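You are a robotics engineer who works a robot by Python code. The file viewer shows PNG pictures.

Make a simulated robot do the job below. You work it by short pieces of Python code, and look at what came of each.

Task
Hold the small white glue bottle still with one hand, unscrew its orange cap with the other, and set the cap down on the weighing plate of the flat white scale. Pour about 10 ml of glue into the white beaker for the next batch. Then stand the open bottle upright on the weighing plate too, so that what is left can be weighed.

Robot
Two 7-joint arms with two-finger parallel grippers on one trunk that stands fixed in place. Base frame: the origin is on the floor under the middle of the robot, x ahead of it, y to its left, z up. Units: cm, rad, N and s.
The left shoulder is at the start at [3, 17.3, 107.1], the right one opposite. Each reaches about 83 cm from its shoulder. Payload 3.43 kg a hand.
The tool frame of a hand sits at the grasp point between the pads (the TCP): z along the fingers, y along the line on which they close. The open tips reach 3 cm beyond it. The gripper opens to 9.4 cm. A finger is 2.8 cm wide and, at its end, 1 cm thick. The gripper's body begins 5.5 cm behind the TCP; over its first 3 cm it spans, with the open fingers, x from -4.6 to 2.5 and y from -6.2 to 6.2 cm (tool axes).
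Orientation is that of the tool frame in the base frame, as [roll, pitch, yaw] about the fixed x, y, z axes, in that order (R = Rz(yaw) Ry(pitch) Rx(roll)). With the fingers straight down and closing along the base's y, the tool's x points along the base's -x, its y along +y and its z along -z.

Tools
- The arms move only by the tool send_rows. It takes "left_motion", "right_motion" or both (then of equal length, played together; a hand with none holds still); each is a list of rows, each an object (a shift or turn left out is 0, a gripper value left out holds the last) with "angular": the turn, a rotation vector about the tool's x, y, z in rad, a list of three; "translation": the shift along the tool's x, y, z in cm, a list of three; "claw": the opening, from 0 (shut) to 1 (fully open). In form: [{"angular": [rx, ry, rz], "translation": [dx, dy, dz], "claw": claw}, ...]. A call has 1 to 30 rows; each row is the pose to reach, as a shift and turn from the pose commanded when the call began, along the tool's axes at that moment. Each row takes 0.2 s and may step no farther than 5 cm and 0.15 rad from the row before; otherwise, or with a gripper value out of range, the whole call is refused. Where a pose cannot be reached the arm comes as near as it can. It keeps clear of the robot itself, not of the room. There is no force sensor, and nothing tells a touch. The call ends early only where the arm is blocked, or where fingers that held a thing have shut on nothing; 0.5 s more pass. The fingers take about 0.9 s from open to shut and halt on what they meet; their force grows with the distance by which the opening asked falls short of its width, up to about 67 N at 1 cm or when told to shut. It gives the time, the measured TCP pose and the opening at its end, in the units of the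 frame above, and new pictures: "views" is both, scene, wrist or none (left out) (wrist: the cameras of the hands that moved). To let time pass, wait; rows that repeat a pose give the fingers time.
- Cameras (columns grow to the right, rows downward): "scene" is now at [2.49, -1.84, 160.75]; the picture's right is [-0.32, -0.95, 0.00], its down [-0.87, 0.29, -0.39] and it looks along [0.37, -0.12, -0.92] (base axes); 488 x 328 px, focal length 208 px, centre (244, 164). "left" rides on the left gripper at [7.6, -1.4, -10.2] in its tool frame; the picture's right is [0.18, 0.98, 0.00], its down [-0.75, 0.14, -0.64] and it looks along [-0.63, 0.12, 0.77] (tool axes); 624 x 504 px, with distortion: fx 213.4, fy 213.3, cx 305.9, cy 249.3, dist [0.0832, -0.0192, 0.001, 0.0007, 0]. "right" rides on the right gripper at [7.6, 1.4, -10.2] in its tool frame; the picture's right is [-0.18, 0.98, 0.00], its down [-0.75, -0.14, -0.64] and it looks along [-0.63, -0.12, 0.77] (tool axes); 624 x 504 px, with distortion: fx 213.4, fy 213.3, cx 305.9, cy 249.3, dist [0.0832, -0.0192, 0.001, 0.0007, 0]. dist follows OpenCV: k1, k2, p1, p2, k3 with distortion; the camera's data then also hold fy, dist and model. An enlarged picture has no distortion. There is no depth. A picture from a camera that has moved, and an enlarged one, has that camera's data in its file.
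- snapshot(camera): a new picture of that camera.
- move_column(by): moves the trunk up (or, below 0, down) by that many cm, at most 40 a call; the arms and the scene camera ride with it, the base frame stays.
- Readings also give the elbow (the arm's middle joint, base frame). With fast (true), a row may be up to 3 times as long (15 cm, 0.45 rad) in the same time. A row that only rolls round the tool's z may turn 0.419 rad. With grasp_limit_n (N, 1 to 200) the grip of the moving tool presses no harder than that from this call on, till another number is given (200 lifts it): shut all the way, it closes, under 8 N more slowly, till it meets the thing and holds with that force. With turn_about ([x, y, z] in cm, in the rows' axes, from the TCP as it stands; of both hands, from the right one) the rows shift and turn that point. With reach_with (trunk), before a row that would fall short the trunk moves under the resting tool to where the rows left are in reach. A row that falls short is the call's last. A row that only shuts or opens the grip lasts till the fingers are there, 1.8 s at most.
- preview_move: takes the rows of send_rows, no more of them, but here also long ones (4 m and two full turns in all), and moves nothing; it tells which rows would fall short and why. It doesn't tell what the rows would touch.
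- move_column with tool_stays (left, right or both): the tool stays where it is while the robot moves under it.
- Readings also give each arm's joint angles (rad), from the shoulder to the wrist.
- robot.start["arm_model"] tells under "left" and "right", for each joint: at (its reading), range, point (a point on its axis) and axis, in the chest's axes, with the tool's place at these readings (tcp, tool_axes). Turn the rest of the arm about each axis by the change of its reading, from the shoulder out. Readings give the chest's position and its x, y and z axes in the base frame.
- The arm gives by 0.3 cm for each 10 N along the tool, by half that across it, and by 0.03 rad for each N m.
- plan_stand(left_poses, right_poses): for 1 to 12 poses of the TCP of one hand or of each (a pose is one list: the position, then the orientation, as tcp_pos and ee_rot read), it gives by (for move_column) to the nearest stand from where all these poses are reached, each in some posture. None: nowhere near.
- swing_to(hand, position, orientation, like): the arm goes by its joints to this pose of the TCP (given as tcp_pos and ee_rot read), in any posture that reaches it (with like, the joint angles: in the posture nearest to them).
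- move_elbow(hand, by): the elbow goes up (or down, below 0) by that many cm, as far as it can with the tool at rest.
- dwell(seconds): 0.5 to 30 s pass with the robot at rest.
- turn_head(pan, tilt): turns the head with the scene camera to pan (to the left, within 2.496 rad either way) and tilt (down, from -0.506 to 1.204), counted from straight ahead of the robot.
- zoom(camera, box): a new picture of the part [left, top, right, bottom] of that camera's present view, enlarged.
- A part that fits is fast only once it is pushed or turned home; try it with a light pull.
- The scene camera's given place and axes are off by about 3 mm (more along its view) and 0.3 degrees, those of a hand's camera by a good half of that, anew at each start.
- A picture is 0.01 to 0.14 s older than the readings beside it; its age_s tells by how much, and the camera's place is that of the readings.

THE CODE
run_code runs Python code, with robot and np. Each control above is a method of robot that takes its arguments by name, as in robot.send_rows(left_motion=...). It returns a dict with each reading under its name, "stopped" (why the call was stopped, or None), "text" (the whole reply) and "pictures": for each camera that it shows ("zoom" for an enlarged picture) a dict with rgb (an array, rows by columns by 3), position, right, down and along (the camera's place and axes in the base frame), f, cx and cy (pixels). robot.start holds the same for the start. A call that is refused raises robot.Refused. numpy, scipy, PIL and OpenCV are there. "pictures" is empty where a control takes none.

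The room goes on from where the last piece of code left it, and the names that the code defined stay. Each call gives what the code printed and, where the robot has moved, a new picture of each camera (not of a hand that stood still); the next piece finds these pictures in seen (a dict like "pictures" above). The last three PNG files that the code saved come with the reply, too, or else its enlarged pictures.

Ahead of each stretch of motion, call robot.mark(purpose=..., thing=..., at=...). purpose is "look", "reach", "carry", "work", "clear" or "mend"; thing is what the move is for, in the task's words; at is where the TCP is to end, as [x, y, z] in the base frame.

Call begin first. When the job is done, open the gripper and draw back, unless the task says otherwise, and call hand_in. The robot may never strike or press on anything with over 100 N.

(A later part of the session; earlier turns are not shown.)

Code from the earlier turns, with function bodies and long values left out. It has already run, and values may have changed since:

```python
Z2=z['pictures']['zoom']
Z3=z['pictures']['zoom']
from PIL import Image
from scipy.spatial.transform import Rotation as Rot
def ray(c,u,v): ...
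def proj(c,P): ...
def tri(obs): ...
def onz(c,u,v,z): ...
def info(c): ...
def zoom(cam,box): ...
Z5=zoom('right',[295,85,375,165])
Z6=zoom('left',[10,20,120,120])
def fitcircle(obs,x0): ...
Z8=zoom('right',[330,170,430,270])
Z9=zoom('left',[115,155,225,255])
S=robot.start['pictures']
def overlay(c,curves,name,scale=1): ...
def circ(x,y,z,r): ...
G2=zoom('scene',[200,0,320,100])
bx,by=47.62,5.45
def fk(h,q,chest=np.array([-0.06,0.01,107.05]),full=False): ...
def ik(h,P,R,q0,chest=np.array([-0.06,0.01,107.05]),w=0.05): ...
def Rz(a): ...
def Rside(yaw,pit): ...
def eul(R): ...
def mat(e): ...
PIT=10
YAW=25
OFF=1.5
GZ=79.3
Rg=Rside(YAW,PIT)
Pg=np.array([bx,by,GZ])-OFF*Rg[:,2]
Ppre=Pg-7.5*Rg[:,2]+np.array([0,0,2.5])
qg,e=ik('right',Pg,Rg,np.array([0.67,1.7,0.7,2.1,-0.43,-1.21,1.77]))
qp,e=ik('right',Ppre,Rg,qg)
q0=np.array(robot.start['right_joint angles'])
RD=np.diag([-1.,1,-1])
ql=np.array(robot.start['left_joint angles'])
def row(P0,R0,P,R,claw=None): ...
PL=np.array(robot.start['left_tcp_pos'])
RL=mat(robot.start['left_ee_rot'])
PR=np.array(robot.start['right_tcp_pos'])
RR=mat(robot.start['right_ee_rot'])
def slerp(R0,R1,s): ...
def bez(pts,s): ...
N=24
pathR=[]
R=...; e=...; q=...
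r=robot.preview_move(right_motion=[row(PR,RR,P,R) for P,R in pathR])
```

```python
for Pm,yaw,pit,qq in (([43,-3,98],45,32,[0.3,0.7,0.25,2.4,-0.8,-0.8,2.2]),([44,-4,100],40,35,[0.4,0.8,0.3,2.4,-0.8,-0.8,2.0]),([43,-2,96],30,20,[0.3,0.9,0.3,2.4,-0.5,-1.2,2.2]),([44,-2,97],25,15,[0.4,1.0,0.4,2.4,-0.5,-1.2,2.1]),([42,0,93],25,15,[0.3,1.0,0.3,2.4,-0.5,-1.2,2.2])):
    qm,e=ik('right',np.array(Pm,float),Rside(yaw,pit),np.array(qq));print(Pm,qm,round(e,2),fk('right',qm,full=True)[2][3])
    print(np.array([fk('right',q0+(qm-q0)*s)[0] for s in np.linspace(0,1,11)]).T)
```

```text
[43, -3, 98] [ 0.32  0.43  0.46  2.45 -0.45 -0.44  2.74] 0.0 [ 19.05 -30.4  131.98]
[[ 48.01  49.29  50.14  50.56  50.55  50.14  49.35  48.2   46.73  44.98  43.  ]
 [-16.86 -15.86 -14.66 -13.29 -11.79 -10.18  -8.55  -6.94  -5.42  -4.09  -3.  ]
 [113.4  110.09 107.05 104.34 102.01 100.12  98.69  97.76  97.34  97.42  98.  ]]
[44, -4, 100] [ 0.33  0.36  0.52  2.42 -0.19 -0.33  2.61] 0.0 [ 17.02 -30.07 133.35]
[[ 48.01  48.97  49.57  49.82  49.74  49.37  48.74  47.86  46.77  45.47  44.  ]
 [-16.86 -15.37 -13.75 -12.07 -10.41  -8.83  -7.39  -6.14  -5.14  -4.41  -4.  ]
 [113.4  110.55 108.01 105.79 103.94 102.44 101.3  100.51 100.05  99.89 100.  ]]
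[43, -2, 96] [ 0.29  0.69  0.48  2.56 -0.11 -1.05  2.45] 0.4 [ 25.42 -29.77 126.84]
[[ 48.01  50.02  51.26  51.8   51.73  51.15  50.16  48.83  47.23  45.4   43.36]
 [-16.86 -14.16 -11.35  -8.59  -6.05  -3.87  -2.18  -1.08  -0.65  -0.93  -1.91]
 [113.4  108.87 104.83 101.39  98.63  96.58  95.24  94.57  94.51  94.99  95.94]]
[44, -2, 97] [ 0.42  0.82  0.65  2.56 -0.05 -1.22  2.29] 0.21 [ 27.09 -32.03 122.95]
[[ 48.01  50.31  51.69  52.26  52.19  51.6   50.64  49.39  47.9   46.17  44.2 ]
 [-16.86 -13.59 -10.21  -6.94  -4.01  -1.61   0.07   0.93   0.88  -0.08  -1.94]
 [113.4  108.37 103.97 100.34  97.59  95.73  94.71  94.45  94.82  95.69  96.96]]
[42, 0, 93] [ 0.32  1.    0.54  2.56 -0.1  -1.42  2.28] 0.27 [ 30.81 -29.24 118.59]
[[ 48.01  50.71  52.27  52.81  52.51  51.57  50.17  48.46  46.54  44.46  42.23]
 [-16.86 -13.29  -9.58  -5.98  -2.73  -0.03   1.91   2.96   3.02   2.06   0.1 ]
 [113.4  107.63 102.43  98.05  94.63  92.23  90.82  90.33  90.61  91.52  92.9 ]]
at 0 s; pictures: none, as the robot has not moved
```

```python
Pm=np.array([43.5,1.0,95.5]);Rm=Rside(28,22)
qm,e=ik('right',Pm,Rm,np.array([0.35,0.8,0.5,2.5,-0.25,-1.0,2.3]));print(qm,e,fk('right',qm,full=True)[2][3])
pp=np.array([fk('right',q0+(qm-q0)*s)[0] for s in np.linspace(0,1,11)]);print(pp.T)
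assert pp[:,2].min()>92.5 and e<0.05
robot.mark(purpose='reach',thing='glue bottle',at=[float(v) for v in Pg])
r=robot.swing_to(hand='right',position=[float(v) for v in Pm],orientation=[float(v) for v in eul(Rm)],like=[float(v) for v in qm]);print(r['text'])
CMD={'right':(Pm,Rm),'left':(PL,RL)}
print(eul(Rm))
```

```text
[ 0.23  0.78  0.57  2.52  0.09 -1.11  2.34] 0.00010526141115602173 [ 27.48 -28.14 125.3 ]
[[ 48.01  50.06  51.25  51.69  51.53  50.91  49.94  48.68  47.18  45.45  43.5 ]
 [-16.86 -13.03  -9.15  -5.49  -2.26   0.34   2.17   3.16   3.27   2.53   1.  ]
 [113.4  108.83 104.85 101.55  98.96  97.06  95.8   95.07  94.82  94.97  95.5 ]]
clock: 3.7
left_tcp_pos: [47.92, 24.5, 113.96]
left_ee_rot: [-3.141, 0.001, -3.141]
left_opening: 9.41
left_joint angles: [-0.063, 0.374, -0.009, 1.333, -0.349, 1.463, 0.098]
left_elbow: [18.08, 26.24, 134.39]
right_tcp_pos: [43.38, 1.05, 95.61]
right_ee_rot: [-3.138, -1.184, 0.49]
right_opening: 9.39
right_joint angles: [0.269, 0.789, 0.607, 2.52, 0.101, -1.103, 2.307]
right_elbow: [27.57, -28.9, 125.07]
trunk travel left (down, up): [-18.8, 22.2]
chest position: [-0.15, -0.02, 106.98]
chest axes: [[1.0, 0.0, 0.0001], [0.0, 1.0, 0.0001], [-0.0001, -0.0001, 1.0]]
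head pan, tilt: [-0.321, 1.173]
[ 3.14 -1.19  0.49]
at 4 s; pictures: scene, right
```

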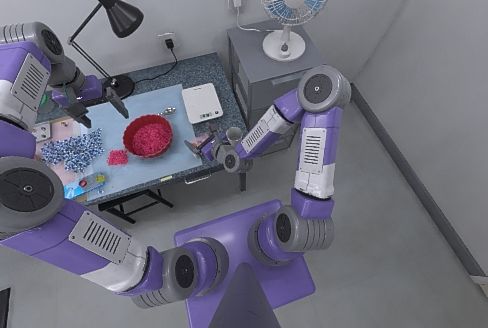

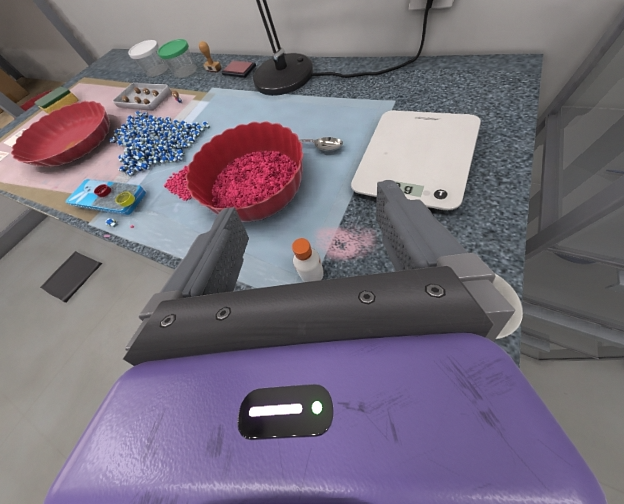

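```python
A1=zoom('right',[265,225,350,295]);A2=zoom('right',[345,100,495,220]);A3=zoom('right',[180,115,315,225])
cv=[circ(bx,by,84.5,1.1),circ(bx,by,82.8,1.1),circ(bx,by,81.0,1.75)]
overlay(A1,cv,'o1.png')
sc=np.array([[85.7,4.7,76.6],[85.5,-12,76.6],[63.8,-11.9,76.6],[64,4.7,76.6],[85.7,4.7,76.6]])
overlay(A2,[sc],'o2.png')
overlay(A3,[circ(60.5,23.3,82,10.5)],'o3.png')
print(info(A1))
```

```text
{'position': array([ 38.44,  -3.48, 106.29]), 'right': array([ 0.4 , -0.9 , -0.17]), 'down': array([-0.84, -0.29, -0.46]), 'along': array([ 0.36,  0.33, -0.87]), 'f': 1538.8, 'cx': 300.7, 'cy': 174.8, 'age_s': 0.11}
at 4 s; pictures: o1.png, o2.png, o3.png
```

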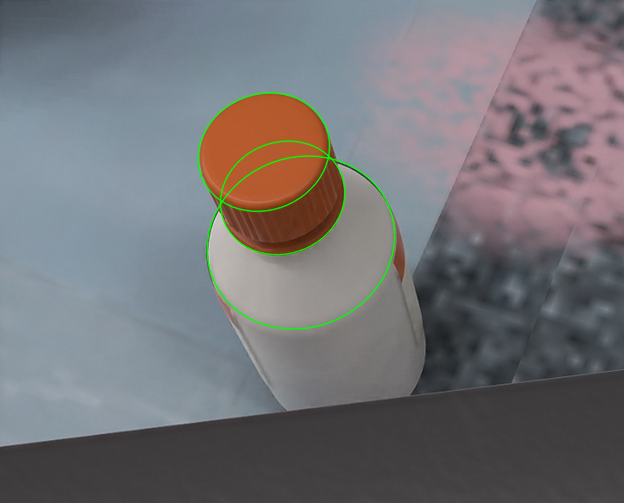

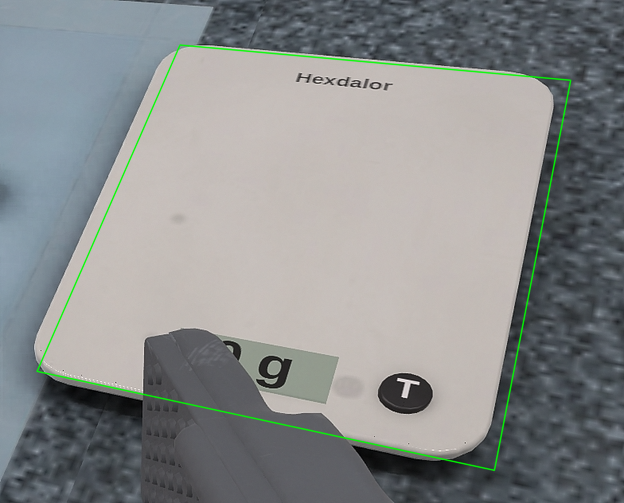

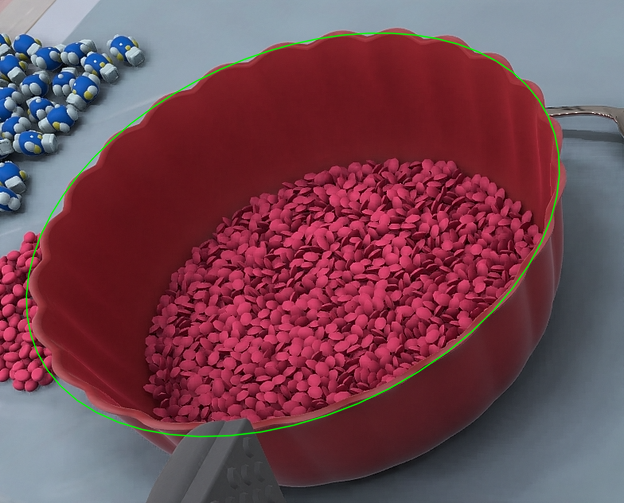

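```python
print('disp nr',tri([(A2,327,403),(Z8,244,123),(Z9,232,119)]),'disp fr',tri([(A2,339,357),(Z8,244,169),(Z9,245,168)]),'logo',tri([(A2,344,81),(Z8,300,415)]))
def cur(r,h): return np.array(r[h+'_tcp_pos']),mat(r[h+'_ee_rot'])
def mk(h,path): return [row(*CMD[h],*p) for p in path]
def show(r):
    print('stopped:',r['stopped'],'t',r['clock'],'chest',r['chest position'])
    for h in('left','right'):
        P,R=cur(r,h);print(h,P,'err',P-CMD[h][0],np.round(Rot.from_matrix(R@CMD[h][1].T).as_rotvec(),3).tolist(),'open',r[h+'_opening'],r[h+'_joint angles'],r[h+'_elbow'])
def go(left=None,right=None,preview=False,**kw):
    a={}
    if left:a['left_motion']=mk('left',left)
    if right:a['right_motion']=mk('right',right)
    if preview: 
        t=robot.preview_move(**a)['text'];print(t);return t
    global LAST
    r=robot.send_rows(**a,**kw);LAST=r
    for h,p in(('left',left),('right',right)):
        if p: CMD[h]=(np.array(p[-1][0],float),p[-1][1])
    show(r)
    if r['stopped']: print(r['text'])
    return r
def ease(s): return s*s*(3-2*s)
A0=-3.35
N=27;pl=[];pr=[]
PLpre=np.array([bx,by,90.5])
for i in range(1,N+1):
    s=i/N;sr=min(1,i/18);sr=0.5*sr+0.5*ease(sr)
    pr.append((bez([Pm,[42,2.4,87],Pg-4*Rg[:,2]+[0,0,0.5],Pg],sr),slerp(Rm,Rg,min(1,sr*1.15)),1-0.3*min(1,i/8)))
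    sl=0.4*s+0.6*ease(s)
    pl.append((bez([PL,[47.8,16,110],[bx,by,101],PLpre],sl),Rz(np.degrees(A0*s))@RD,1-0.52*min(1,i/12)))
t=go(pl,pr,preview=True)
assert 'every row' in t
robot.mark(purpose='reach',thing='glue bottle',at=[float(v) for v in Pg])
r=go(pl,pr)
```

```text
disp nr (array([65.18, -6.1 , 76.84]), [0.09, 0.06, 0.06]) disp fr (array([67.57, -6.1 , 76.8 ]), [0.1, 0.08, 0.05]) logo (array([84.2 , -3.09, 76.57]), [0.08, 0.08])
every row is in reach
stopped: None t 9.6 chest [0.0, -0.03, 107.03]
left [47.65  5.53 90.5 ] err [0.03 0.08 0.  ] [0.0, -0.001, 0.003] open 4.52 [0.091, 0.841, 0.511, 1.698, -0.878, 1.009, -2.445] [28.97, 24.51, 124.98]
right [46.17  4.64 79.62] err [-0.11 -0.19  0.06] [-0.005, 0.001, -0.002] open 6.6 [0.223, 1.466, 0.326, 2.098, -0.375, -1.491, 2.327] [35.15, -23.12, 105.0]
at 10 s; pictures: scene, right, left
```

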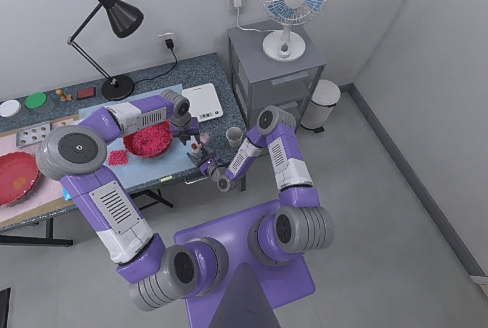

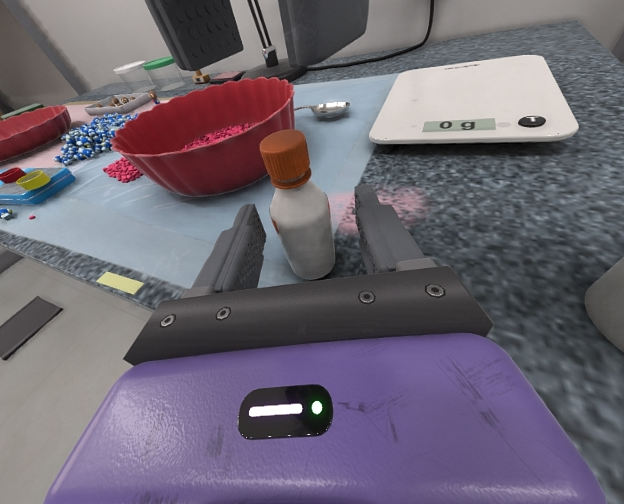

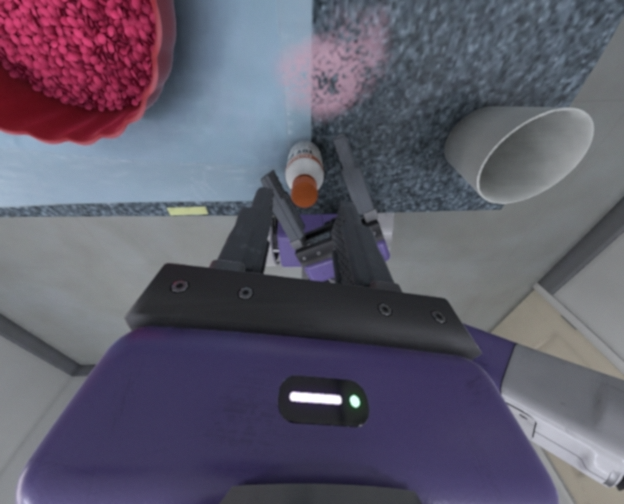

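```python
B1=zoom('right',[215,115,385,290]);B2=zoom('left',[255,125,365,225]);B3=zoom('left',[435,90,605,220])
cv=[circ(bx,by,84.5,1.1),circ(bx,by,83.1,1.1),circ(bx,by,82.8,1.1),circ(bx,by,81.0,1.75),circ(bx,by,75.0,1.75)]
a=overlay(B1,cv,None,2);Image.fromarray(a).save('o1.png')
b=overlay(B2,cv,None,2);Image.fromarray(b).save('o2.png')
overlay(B3,[circ(48.77,-12.64,82.2,3.59),circ(48.77,-12.64,74.9,2.8)],'o3.png')
```

```text
at 10 s; pictures: o1.png, o2.png, o3.png
```

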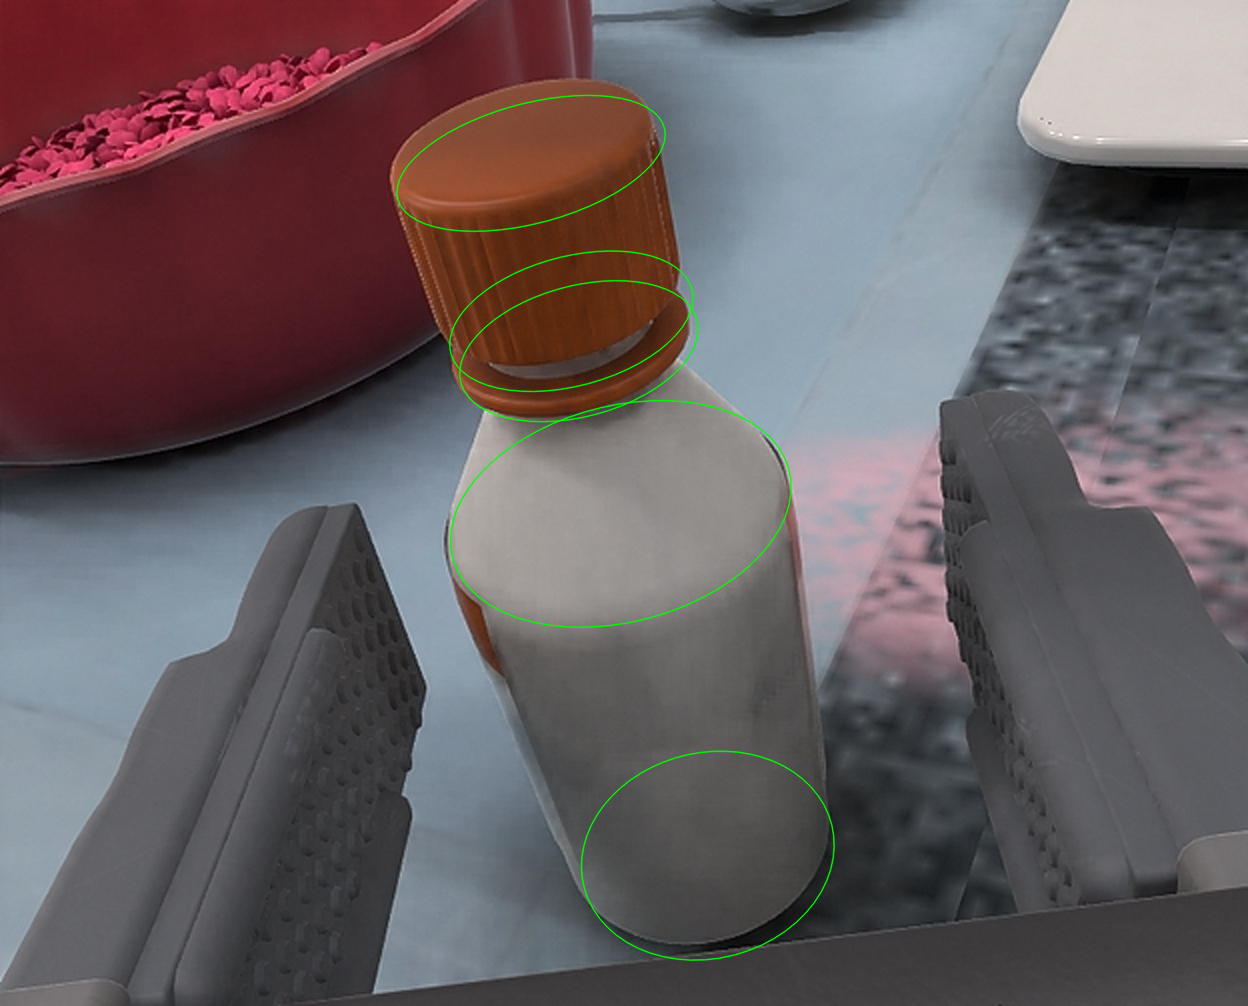

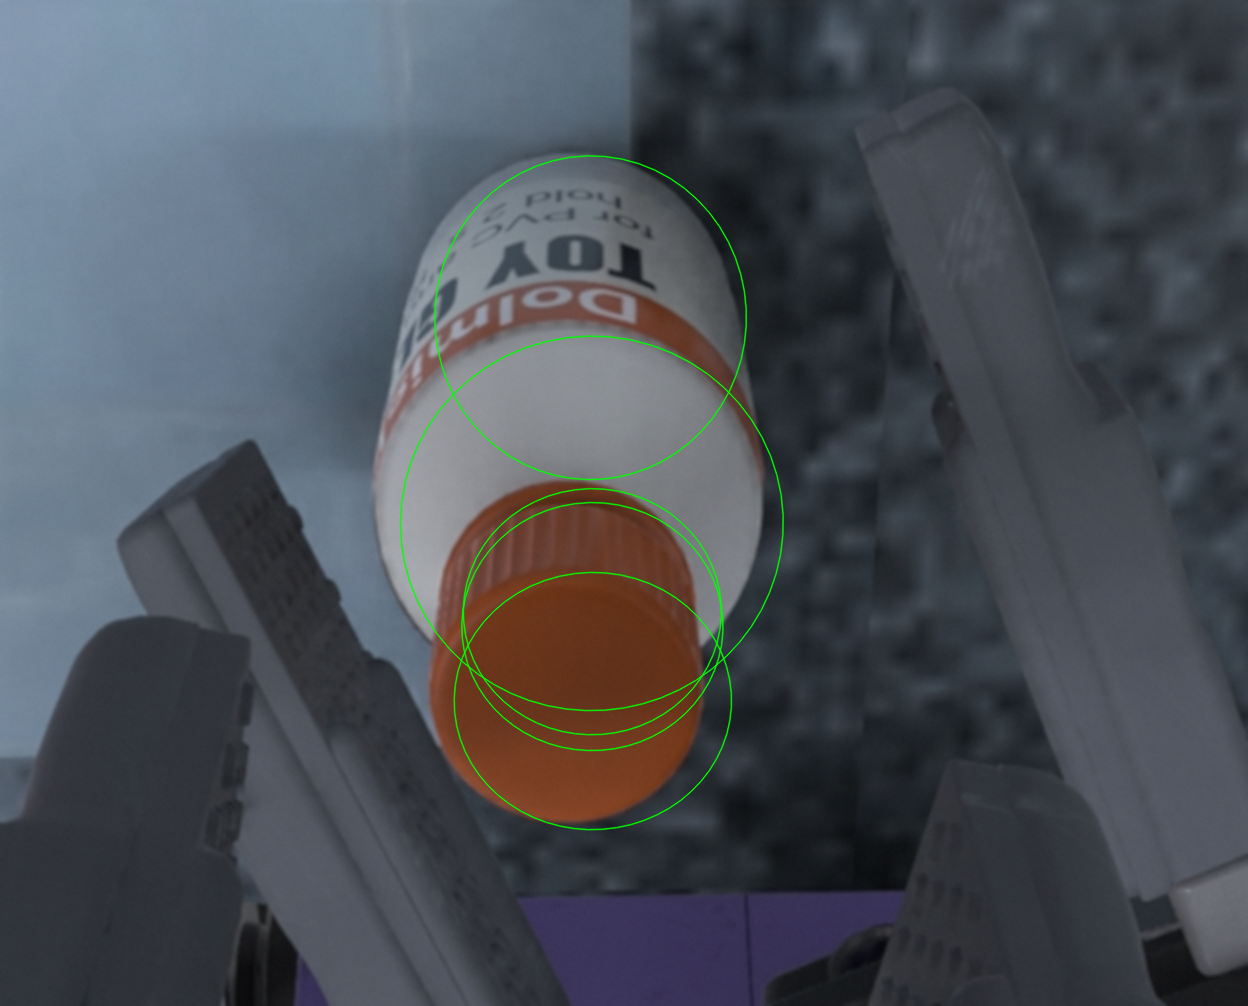

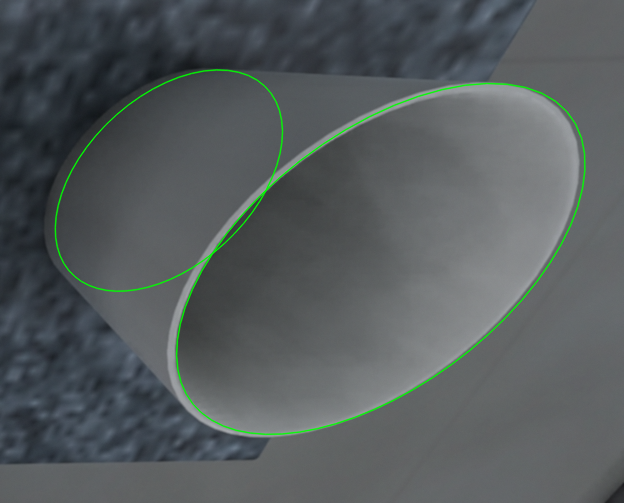

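```python
def tool_on_plane(c,h,u,v,axis,val,r=None):
    P,R=cur(r or LAST,h);o,d=ray(c,u,v);o=R.T@(o-P);d=R.T@d
    return o+d*(val-o[axis])/d[axis]
for c,h,pts in((B2,'left',[(125,319),(475,380)]),(B1,'right',[(178.5,251.5),(470,201)])):
    q=[tool_on_plane(c,h,u,v,2,3.0) for u,v in pts];print(h,q,(q[0]+q[1])/2)
print('right lower tip',tool_on_plane(B1,'right',213,343,2,3.0))
print('cap top', tri([(B1,262,72),(B2,283.5,347)]), tri([(B1,262,72),(A1,264,150),(Z2,420,244)]), tri([(B2,283.5,347),(Z3,210,262)]))
print(fitcircle([(Z5,[(162,250),(312,83),(443,228),(290,401),(400,119),(200,358)]),(Z6,[(89,165),(150,98),(395,345),(335,414),(300,170),(170,323)]),(B3,[(167,355),(260,437),(580,160),(485,82),(300,152),(450,365)])],[47,-12,83,4]))
# left fingertips as the right camera sees them
Pl,Rl=cur(LAST,'left')
tips=[np.array([Pl+Rl@np.array([x,s*y,3]) for x,y in((1.4,2.26),(-1.4,2.26),(-1.4,3.26),(1.4,3.26),(1.4,2.26))]) for s in(1,-1)]
B4=zoom('right',[150,0,390,110]);overlay(B4,tips,'o1.png',2)
```

```text
left [array([ 1.48, -2.4 ,  3.  ]), array([1.47, 2.2 , 3.  ])] [ 1.47 -0.1   3.  ]
right [array([ 1.37, -3.28,  3.  ]), array([1.38, 3.38, 3.  ])] [1.38 0.05 3.  ]
right lower tip [-1.28 -3.28  3.  ]
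cap top (array([47.77,  5.6 , 84.54]), [0.04, 0.04]) (array([47.62,  5.45, 84.61]), [0.02, 0.05, 0.04]) (array([47.68,  5.56, 84.57]), [0.11, 0.11])
(array([ 48.84, -12.42,  82.41,   3.59]), np.float64(0.12))
at 10 s; pictures: o1.png
```

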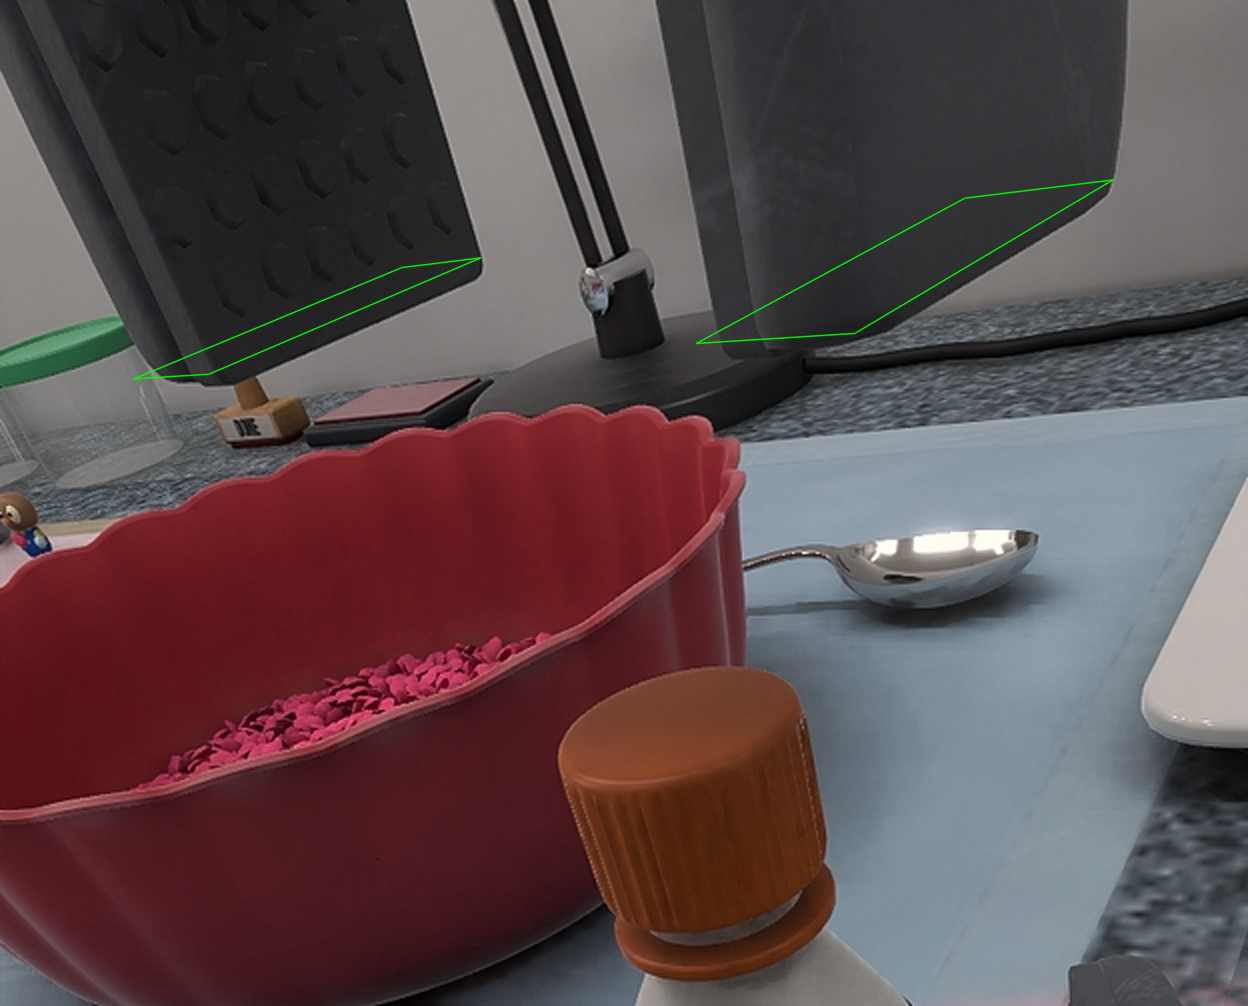

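```python
Pg2=Pg-0.12*Rg[:,1]
robot.mark(purpose='reach',thing='glue bottle',at=[float(v) for v in Pg2])
r=go(right=[(Pg2,Rg,0.6),(Pg2,Rg,0.0)],grasp_limit_n=50)
C1=zoom('right',[215,115,385,290]);C2=zoom('left',[255,125,365,225])
bx,by=47.67,5.55
cv=[circ(bx,by,84.6,1.08),circ(bx,by,83.3,1.08),circ(bx,by,81.0,1.75),circ(bx,by,75.1,1.7)]
a=overlay(C1,cv,None);b=overlay(C2,cv,None);Image.fromarray(np.hstack([a,b])).save('o1.png')
```

```text
stopped: None t 11.6 chest [0.01, -0.03, 107.03]
left [47.65  5.54 90.53] err [0.03 0.09 0.03] [0.0, -0.001, 0.003] open 4.52 [0.091, 0.84, 0.511, 1.698, -0.878, 1.009, -2.447] [28.97, 24.51, 124.98]
right [46.27  4.9  79.51] err [ 0.04 -0.03 -0.05] [0.003, -0.002, 0.002] open 3.41 [0.225, 1.473, 0.33, 2.094, -0.38, -1.492, 2.328] [34.91, -22.84, 104.85]
at 12 s; pictures: scene, right, o1.png
```

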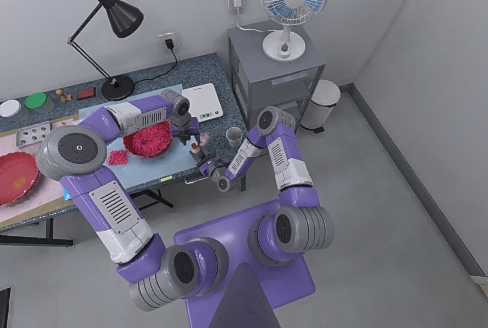

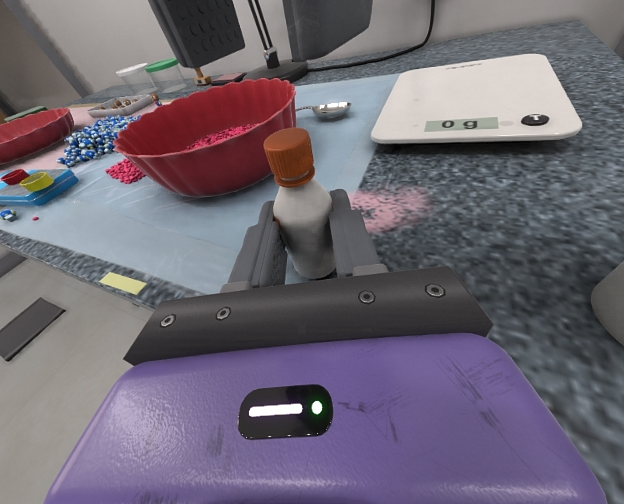

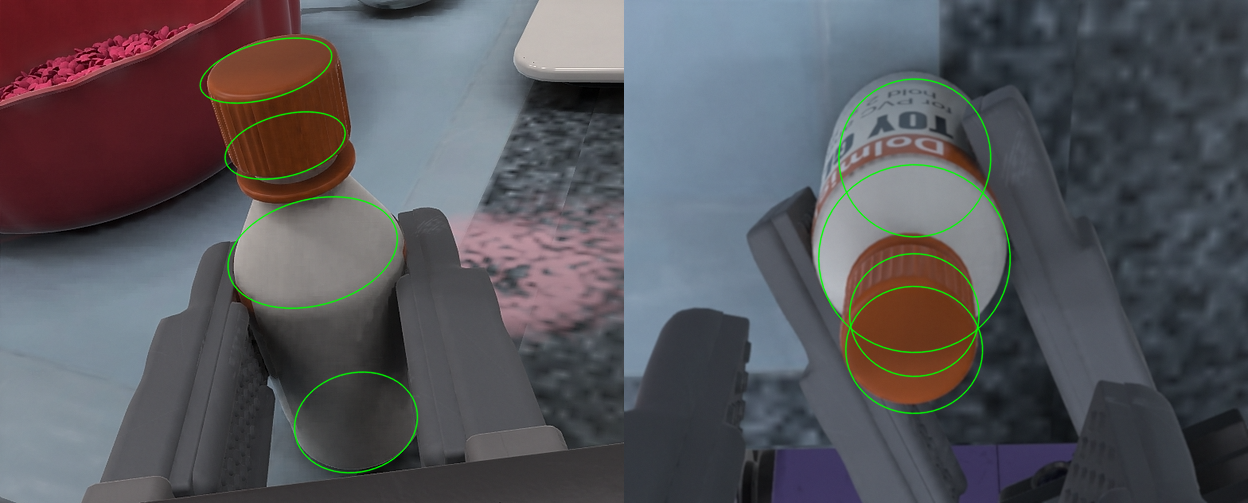

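```python
cx_,cy_=47.72,5.48
Pc=np.array([cx_,cy_,86.5]);A1_=-3.7
pl=[(PLpre+(Pc-PLpre)*s,Rz(np.degrees(A0+(A1_-A0)*s))@RD,0.48-0.1*s) for s in (0.25,0.55,0.8,0.95,1.0)]
pl.append((Pc,pl[-1][1],0.0))
go(pl+[(Pc,Rz(np.degrees(A1_+a))@RD) for a in (1,2,3)],preview=True)
robot.mark(purpose='reach',thing='orange cap',at=[float(v) for v in Pc])
r=go(pl,grasp_limit_n=45)
D1=zoom('right',[230,100,350,200]);D2=zoom('left',[245,115,365,225])
```

```text
every row is in reach
stopped: None t 14.8 chest [0.01, -0.03, 107.03]
left [47.68  5.52 86.44] err [-0.04  0.04 -0.06] [0.002, 0.005, -0.003] open 2.04 [0.129, 0.932, 0.524, 1.7, -0.983, 0.97, -2.742] [30.52, 24.78, 122.15]
right [46.27  4.9  79.5 ] err [ 0.04 -0.03 -0.06] [0.003, -0.002, 0.002] open 3.41 [0.225, 1.473, 0.33, 2.094, -0.38, -1.494, 2.328] [34.91, -22.84, 104.85]
at 15 s; pictures: scene, left, 061_zoom.png, 062_zoom.png
```

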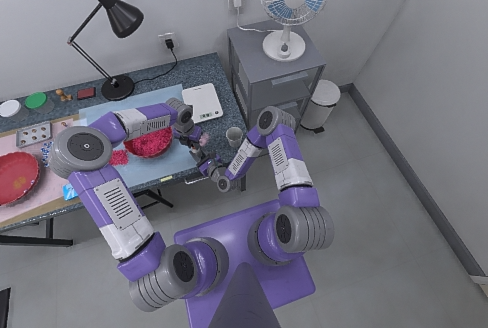

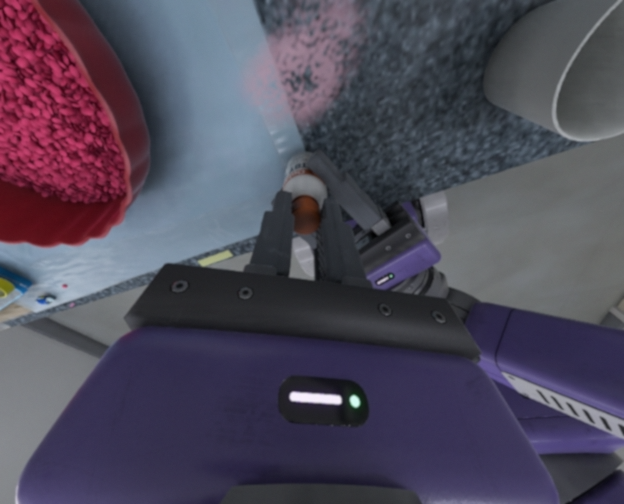

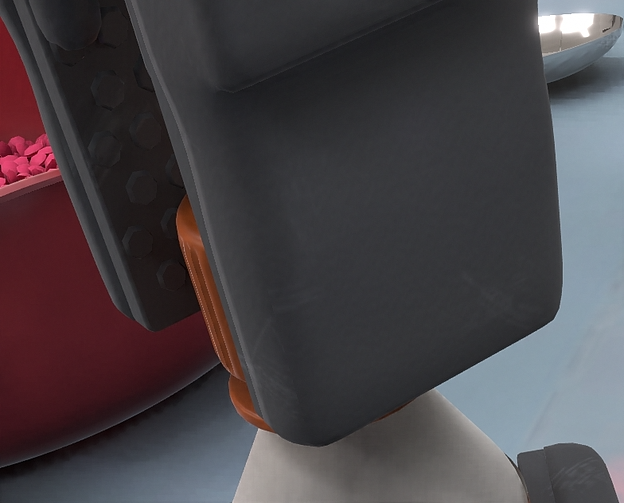

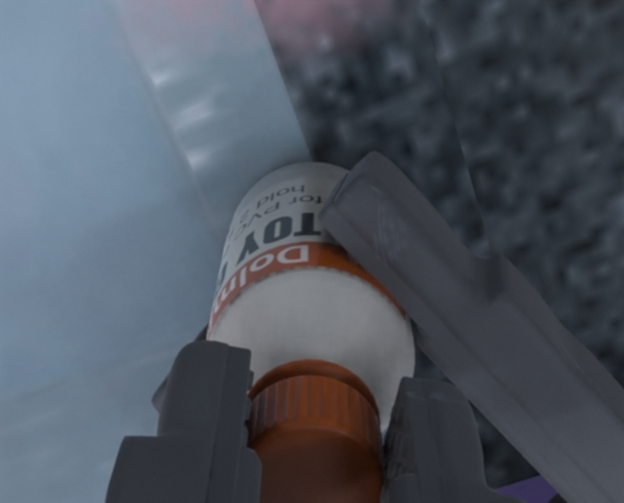

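```python
A2_=0.55;N=29
pl=[(Pc+[0,0,0.2*i/N],Rz(np.degrees(A1_+(A2_-A1_)*i/N))@RD) for i in range(1,N+1)]
t=go(pl,preview=True);assert 'every row' in t
robot.mark(purpose='work',thing='orange cap',at=[float(v) for v in pl[-1][0]])
r=go(pl)
E1=zoom('right',[215,115,385,290]);E2=zoom('right',[245,115,335,200])
Image.fromarray(np.hstack([C1['rgb'],E1['rgb']])).save('o1.png');Image.fromarray(E2['rgb']).save('o2.png')
```

```text
left hand would fall short: row 22, 23, 24, 25, 26, 27, 28, 29 (row 22: joint 7 at its end (1 is at the shoulder); short by 0.0 cm and 2.601 rad; another posture of the arm reaches the last pose; with reach_with the robot looks for a place from which the rows are in reach)
Traceback (most recent call last):
  File "code18", line 4, in <module>
    t=go(pl,preview=True);assert 'every row' in t
                                 ^^^^^^^^^^^^^^^^
AssertionError
at 15 s; pictures: scene
```

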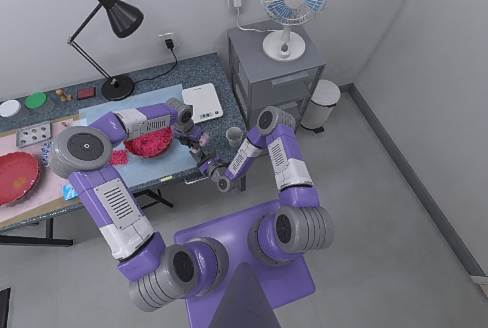

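```python
def mk(h,path):
    rows=[row(*CMD[h],*p) for p in path];prev=np.zeros(3)
    for r_ in rows:
        v=np.array(r_['angular']);n=np.linalg.norm(v)
        if n>1e-6:
            v=min((v+k*2*np.pi*v/n for k in(-1,0,1)),key=lambda w:np.linalg.norm(w-prev))
        r_['angular']=[float(x) for x in v];prev=v
    return rows
t=go(pl,preview=True);assert 'every row' in t
robot.mark(purpose='work',thing='orange cap',at=[float(v) for v in pl[-1][0]])
r=go(pl)
E1=zoom('right',[215,115,385,290]);E2=zoom('right',[245,115,335,200])
Image.fromarray(np.hstack([C1['rgb'],E1['rgb']])).save('o1.png');Image.fromarray(E2['rgb']).save('o2.png')
```

```text
every row is in reach
stopped: None t 21.1 chest [0.0, -0.03, 106.98]
left [47.71  5.59 86.67] err [-0.01  0.11 -0.03] [-0.001, 0.002, 0.003] open 2.04 [-0.52, 0.885, -0.384, 1.702, -0.068, 0.686, 0.862] [27.14, 11.81, 127.98]
right [46.3   4.91 79.51] err [ 0.07 -0.02 -0.05] [0.0, 0.003, -0.001] open 3.41 [0.223, 1.47, 0.33, 2.094, -0.377, -1.489, 2.328] [34.72, -22.71, 104.76]
at 21 s; pictures: scene, left, o1.png, o2.png
```

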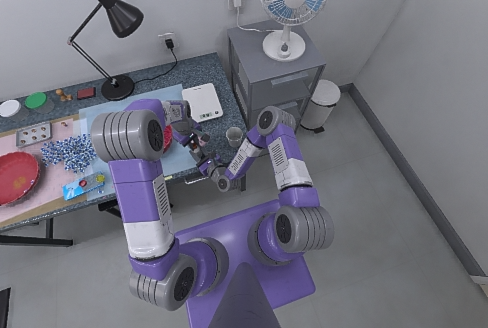

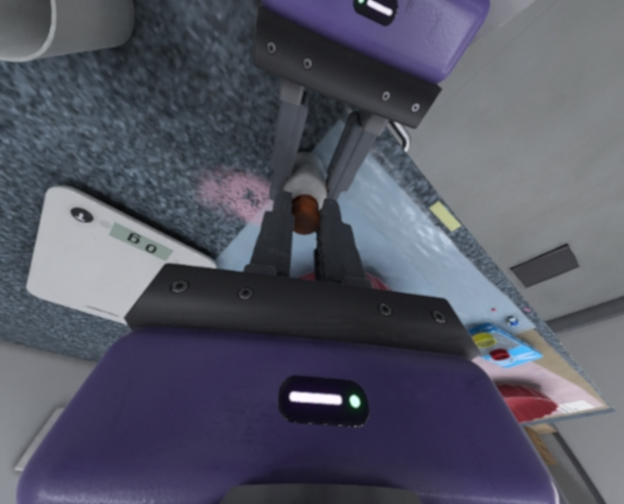

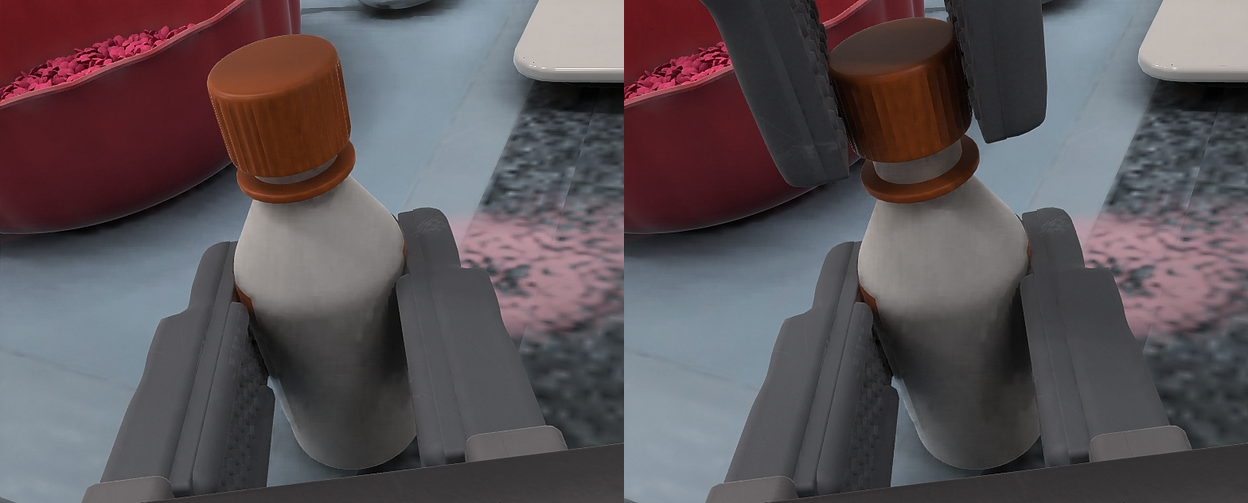

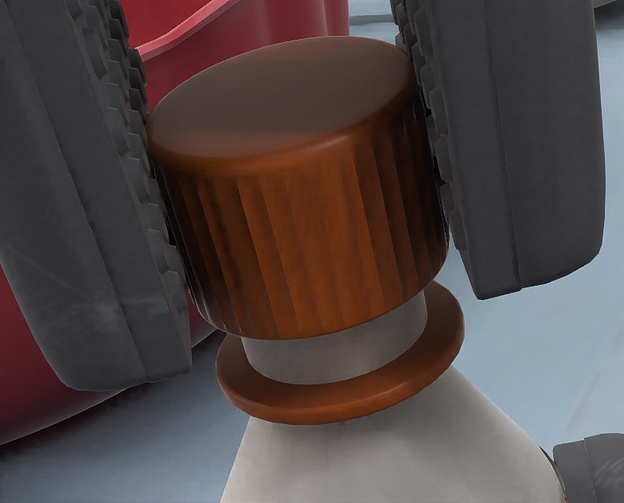

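```python
A3_=2.95;N=17
P0=CMD['left'][0].copy()
pl=[(P0+[0,0,0.22*i/N],Rz(np.degrees(A2_+(A3_-A2_)*i/N))@RD) for i in range(1,N+1)]
pl.append((pl[-1][0]+[0,0,0.3],pl[-1][1]))
t=go(pl,preview=True);assert 'every row' in t
robot.mark(purpose='work',thing='orange cap',at=[float(v) for v in pl[-1][0]])
r=go(pl)
F1=zoom('right',[215,115,385,290]);F2=zoom('right',[245,115,335,200]);F3=zoom('left',[245,115,365,225])
Image.fromarray(np.hstack([E1['rgb'],F1['rgb']])).save('o1.png');Image.fromarray(np.hstack([E2['rgb'],F2['rgb']])).save('o2.png');Image.fromarray(np.hstack([D2['rgb'],F3['rgb']])).save('o3.png')
```

```text
every row is in reach
stopped: None t 25.0 chest [0.0, -0.02, 106.98]
left [47.72  5.62 87.13] err [ 0.    0.14 -0.09] [-0.0, 0.002, 0.003] open 2.04 [-0.867, 1.103, -0.932, 1.7, 0.66, 0.813, 2.712] [24.44, 1.95, 125.88]
right [46.26  4.88 79.5 ] err [ 0.03 -0.05 -0.06] [0.002, 0.0, 0.0] open 3.41 [0.225, 1.471, 0.33, 2.096, -0.38, -1.494, 2.328] [35.05, -23.13, 104.63]
at 25 s; pictures: scene, left, o1.png, o2.png, o3.png
```

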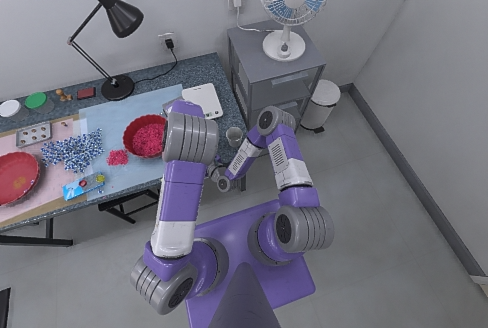

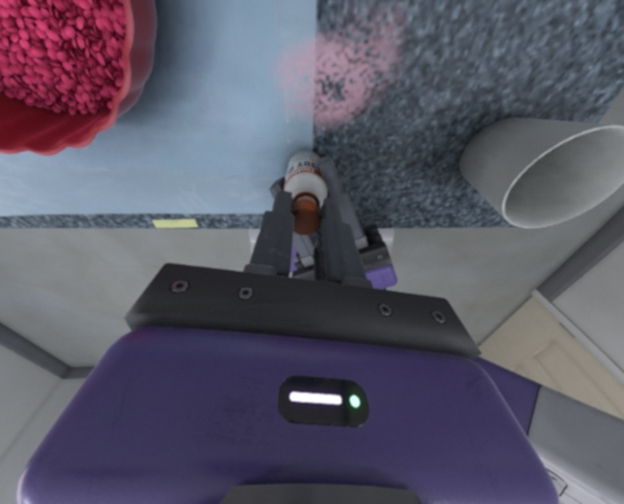

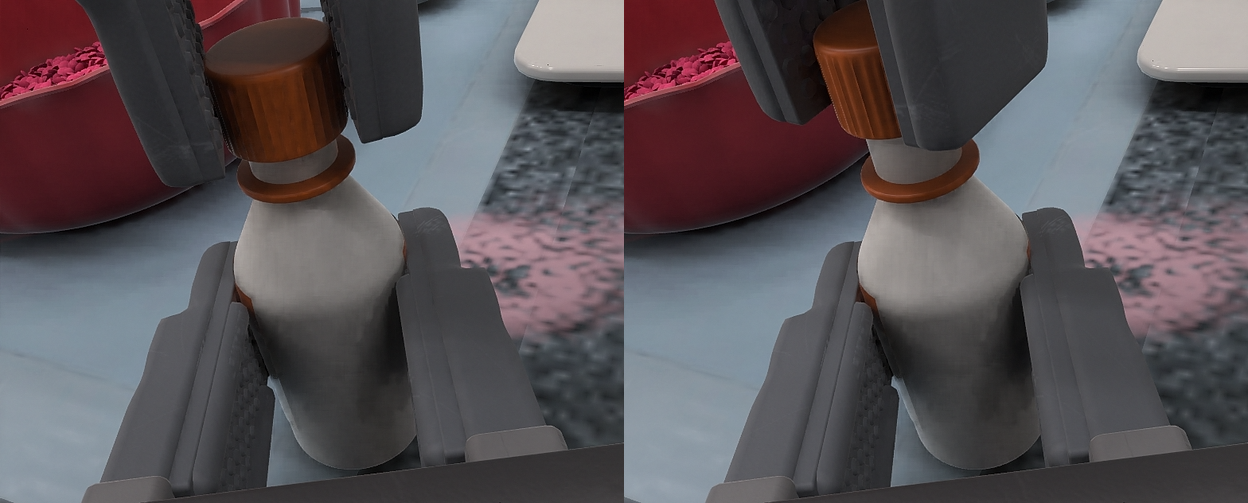

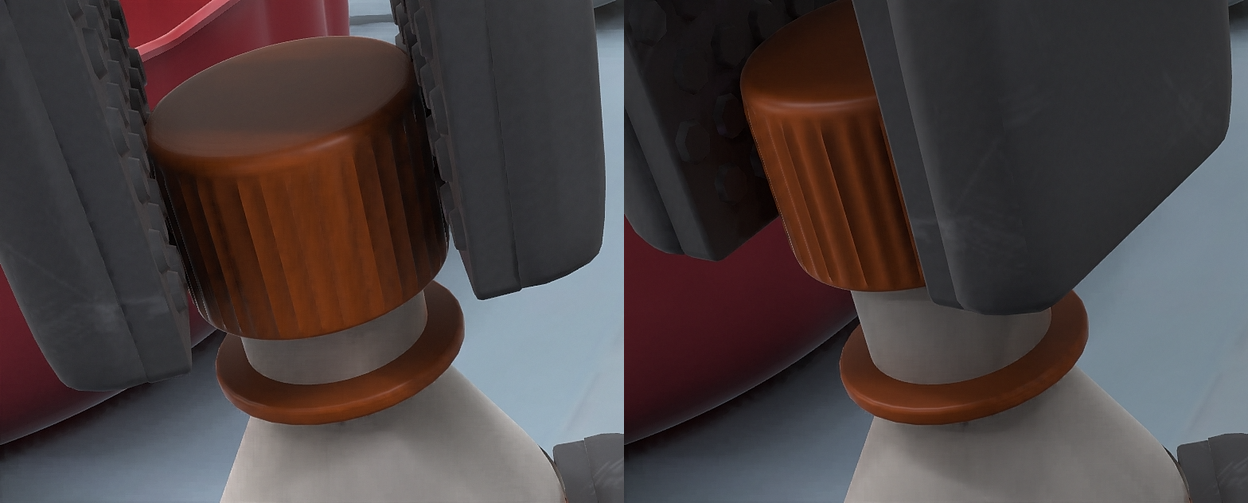

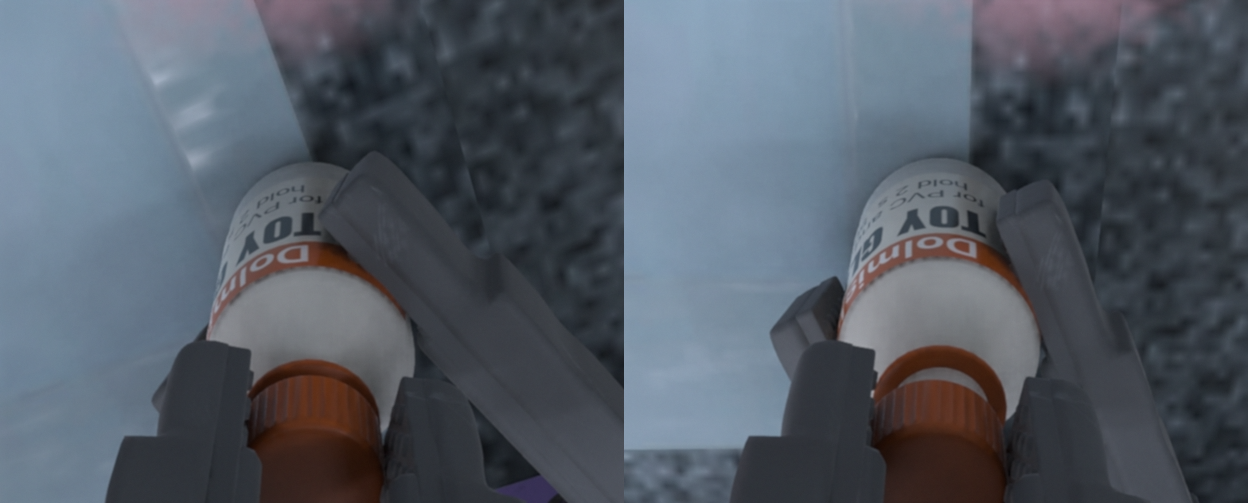

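```python
def Rlean(a,t): return Rz(a)@Rot.from_euler('y',t,degrees=True).as_matrix()@RD
CORN=np.array([-1.4,0,3.0])
def Pcap(c,a,t,gap=0.25):  # c: centre of the cap's lower rim
    R=Rlean(a,t);return np.array(c,float)+[0,0,gap]+Rz(a)@np.array([0.15,0,0])-R@CORN
print(Rlean(135,38),Pcap([cx_,cy_,83.7],135,38))
for TT,a1,a2 in((38,135,165),(38,135,150),(42,135,150),(42,135,135),(45,135,145)):
    path=[(Pcap([cx_,cy_,83.7],a1,TT),Rlean(a1,TT)),(Pcap([cx_,cy_,87.5],a1,TT),Rlean(a1,TT))]
    for s in np.linspace(0.1,1,10):
        a=a1+(a2-a1)*s;path.append((Pcap(bez([[cx_,cy_,87.5],[60,3,90],[74,1,86],[74,1,76.8]],s),a,TT),Rlean(a,TT)))
    q=np.array(LAST['left_joint angles'])
    for P,R in path: q,e=ik('left',P,R,q)
    print(TT,a1,a2,q,round(e,2),fk('left',q,full=True)[2][3],fk('left',q,full=True)[2][5]);go(path,preview=True)
```

```text
[[ 0.56 -0.71  0.44]
 [-0.56 -0.71 -0.44]
 [ 0.62  0.   -0.79]] [47.09  6.11 87.18]
38 135 165 [-0.48  1.69 -1.19  0.74  1.41  0.58  2.49] 0.0 [ 32.68   4.4  106.39] [60.95  4.5  96.43]
every row is in reach
38 135 150 [-0.37  1.66 -1.1   0.65  1.46  0.69  2.15] 0.0 [ 33.89   7.68 105.98] [62.3   7.76 96.43]
every row is in reach
42 135 150 [-0.4   1.61 -1.01  0.78  1.59  0.61  1.92] 0.0 [ 33.72   7.09 107.43] [61.15  8.42 95.45]
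every row is in reach
42 135 135 [-0.22  1.67 -1.04  0.47  1.52  0.83  1.86] 0.0 [ 34.74  11.79 103.83] [63.51 11.49 95.45]
every row is in reach
45 135 145 [-0.37  1.59 -0.96  0.8   1.7   0.65  1.7 ] 0.0 [ 34.04   8.13 107.44] [61.08 10.05 94.66]
every row is in reach
at 25 s; pictures: scene
```

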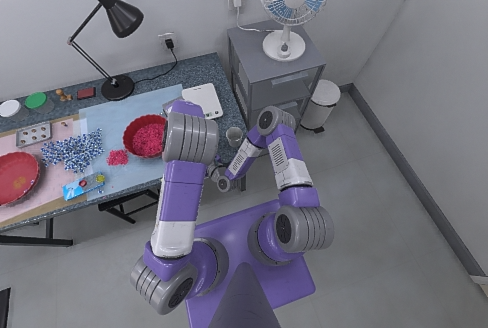

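```python
TT=42;a1=135
P0,R0=CMD['left'];P1=P0-[0,0,0.25]
c0=P1+R0@np.array([0,0,3.0])
Pe=Pcap([cx_,cy_,83.7],a1,TT);Re=Rlean(a1,TT);c1=Pe+Re@np.array([0,0,3.0])
pl=[(P1,R0),(P1,R0,0.40)]
for i in range(1,9):
    s=i/8;R=slerp(R0,Re,s);pl.append((c0+(c1-c0)*s-R@np.array([0,0,3.0]),R))
t=go(pl,preview=True);assert 'every row' in t
robot.mark(purpose='reach',thing='orange cap',at=[float(v) for v in Pe])
r=go(pl)
H2=zoom('right',[245,115,335,200]);H3=zoom('left',[255,160,355,250])
cv=[circ(cx_,cy_,83.7,1.08),circ(cx_,cy_,85.0,1.08)]
Image.fromarray(np.hstack([overlay(H2,cv,None),overlay(H3,cv,None)])).save('o2.png')
```

```text
every row is in reach
stopped: None t 27.9 chest [0.01, -0.05, 106.98]
left [46.92  6.41 87.06] err [-0.01  0.14 -0.06] [0.002, -0.002, -0.002] open 3.74 [0.468, 0.759, 0.534, 2.199, 0.415, -0.246, 1.684] [25.64, 33.36, 124.02]
right [46.25  4.88 79.51] err [ 0.02 -0.05 -0.05] [0.003, -0.002, -0.002] open 3.41 [0.225, 1.471, 0.33, 2.096, -0.38, -1.494, 2.328] [35.05, -23.13, 104.63]
at 28 s; pictures: scene, left, o2.png
```

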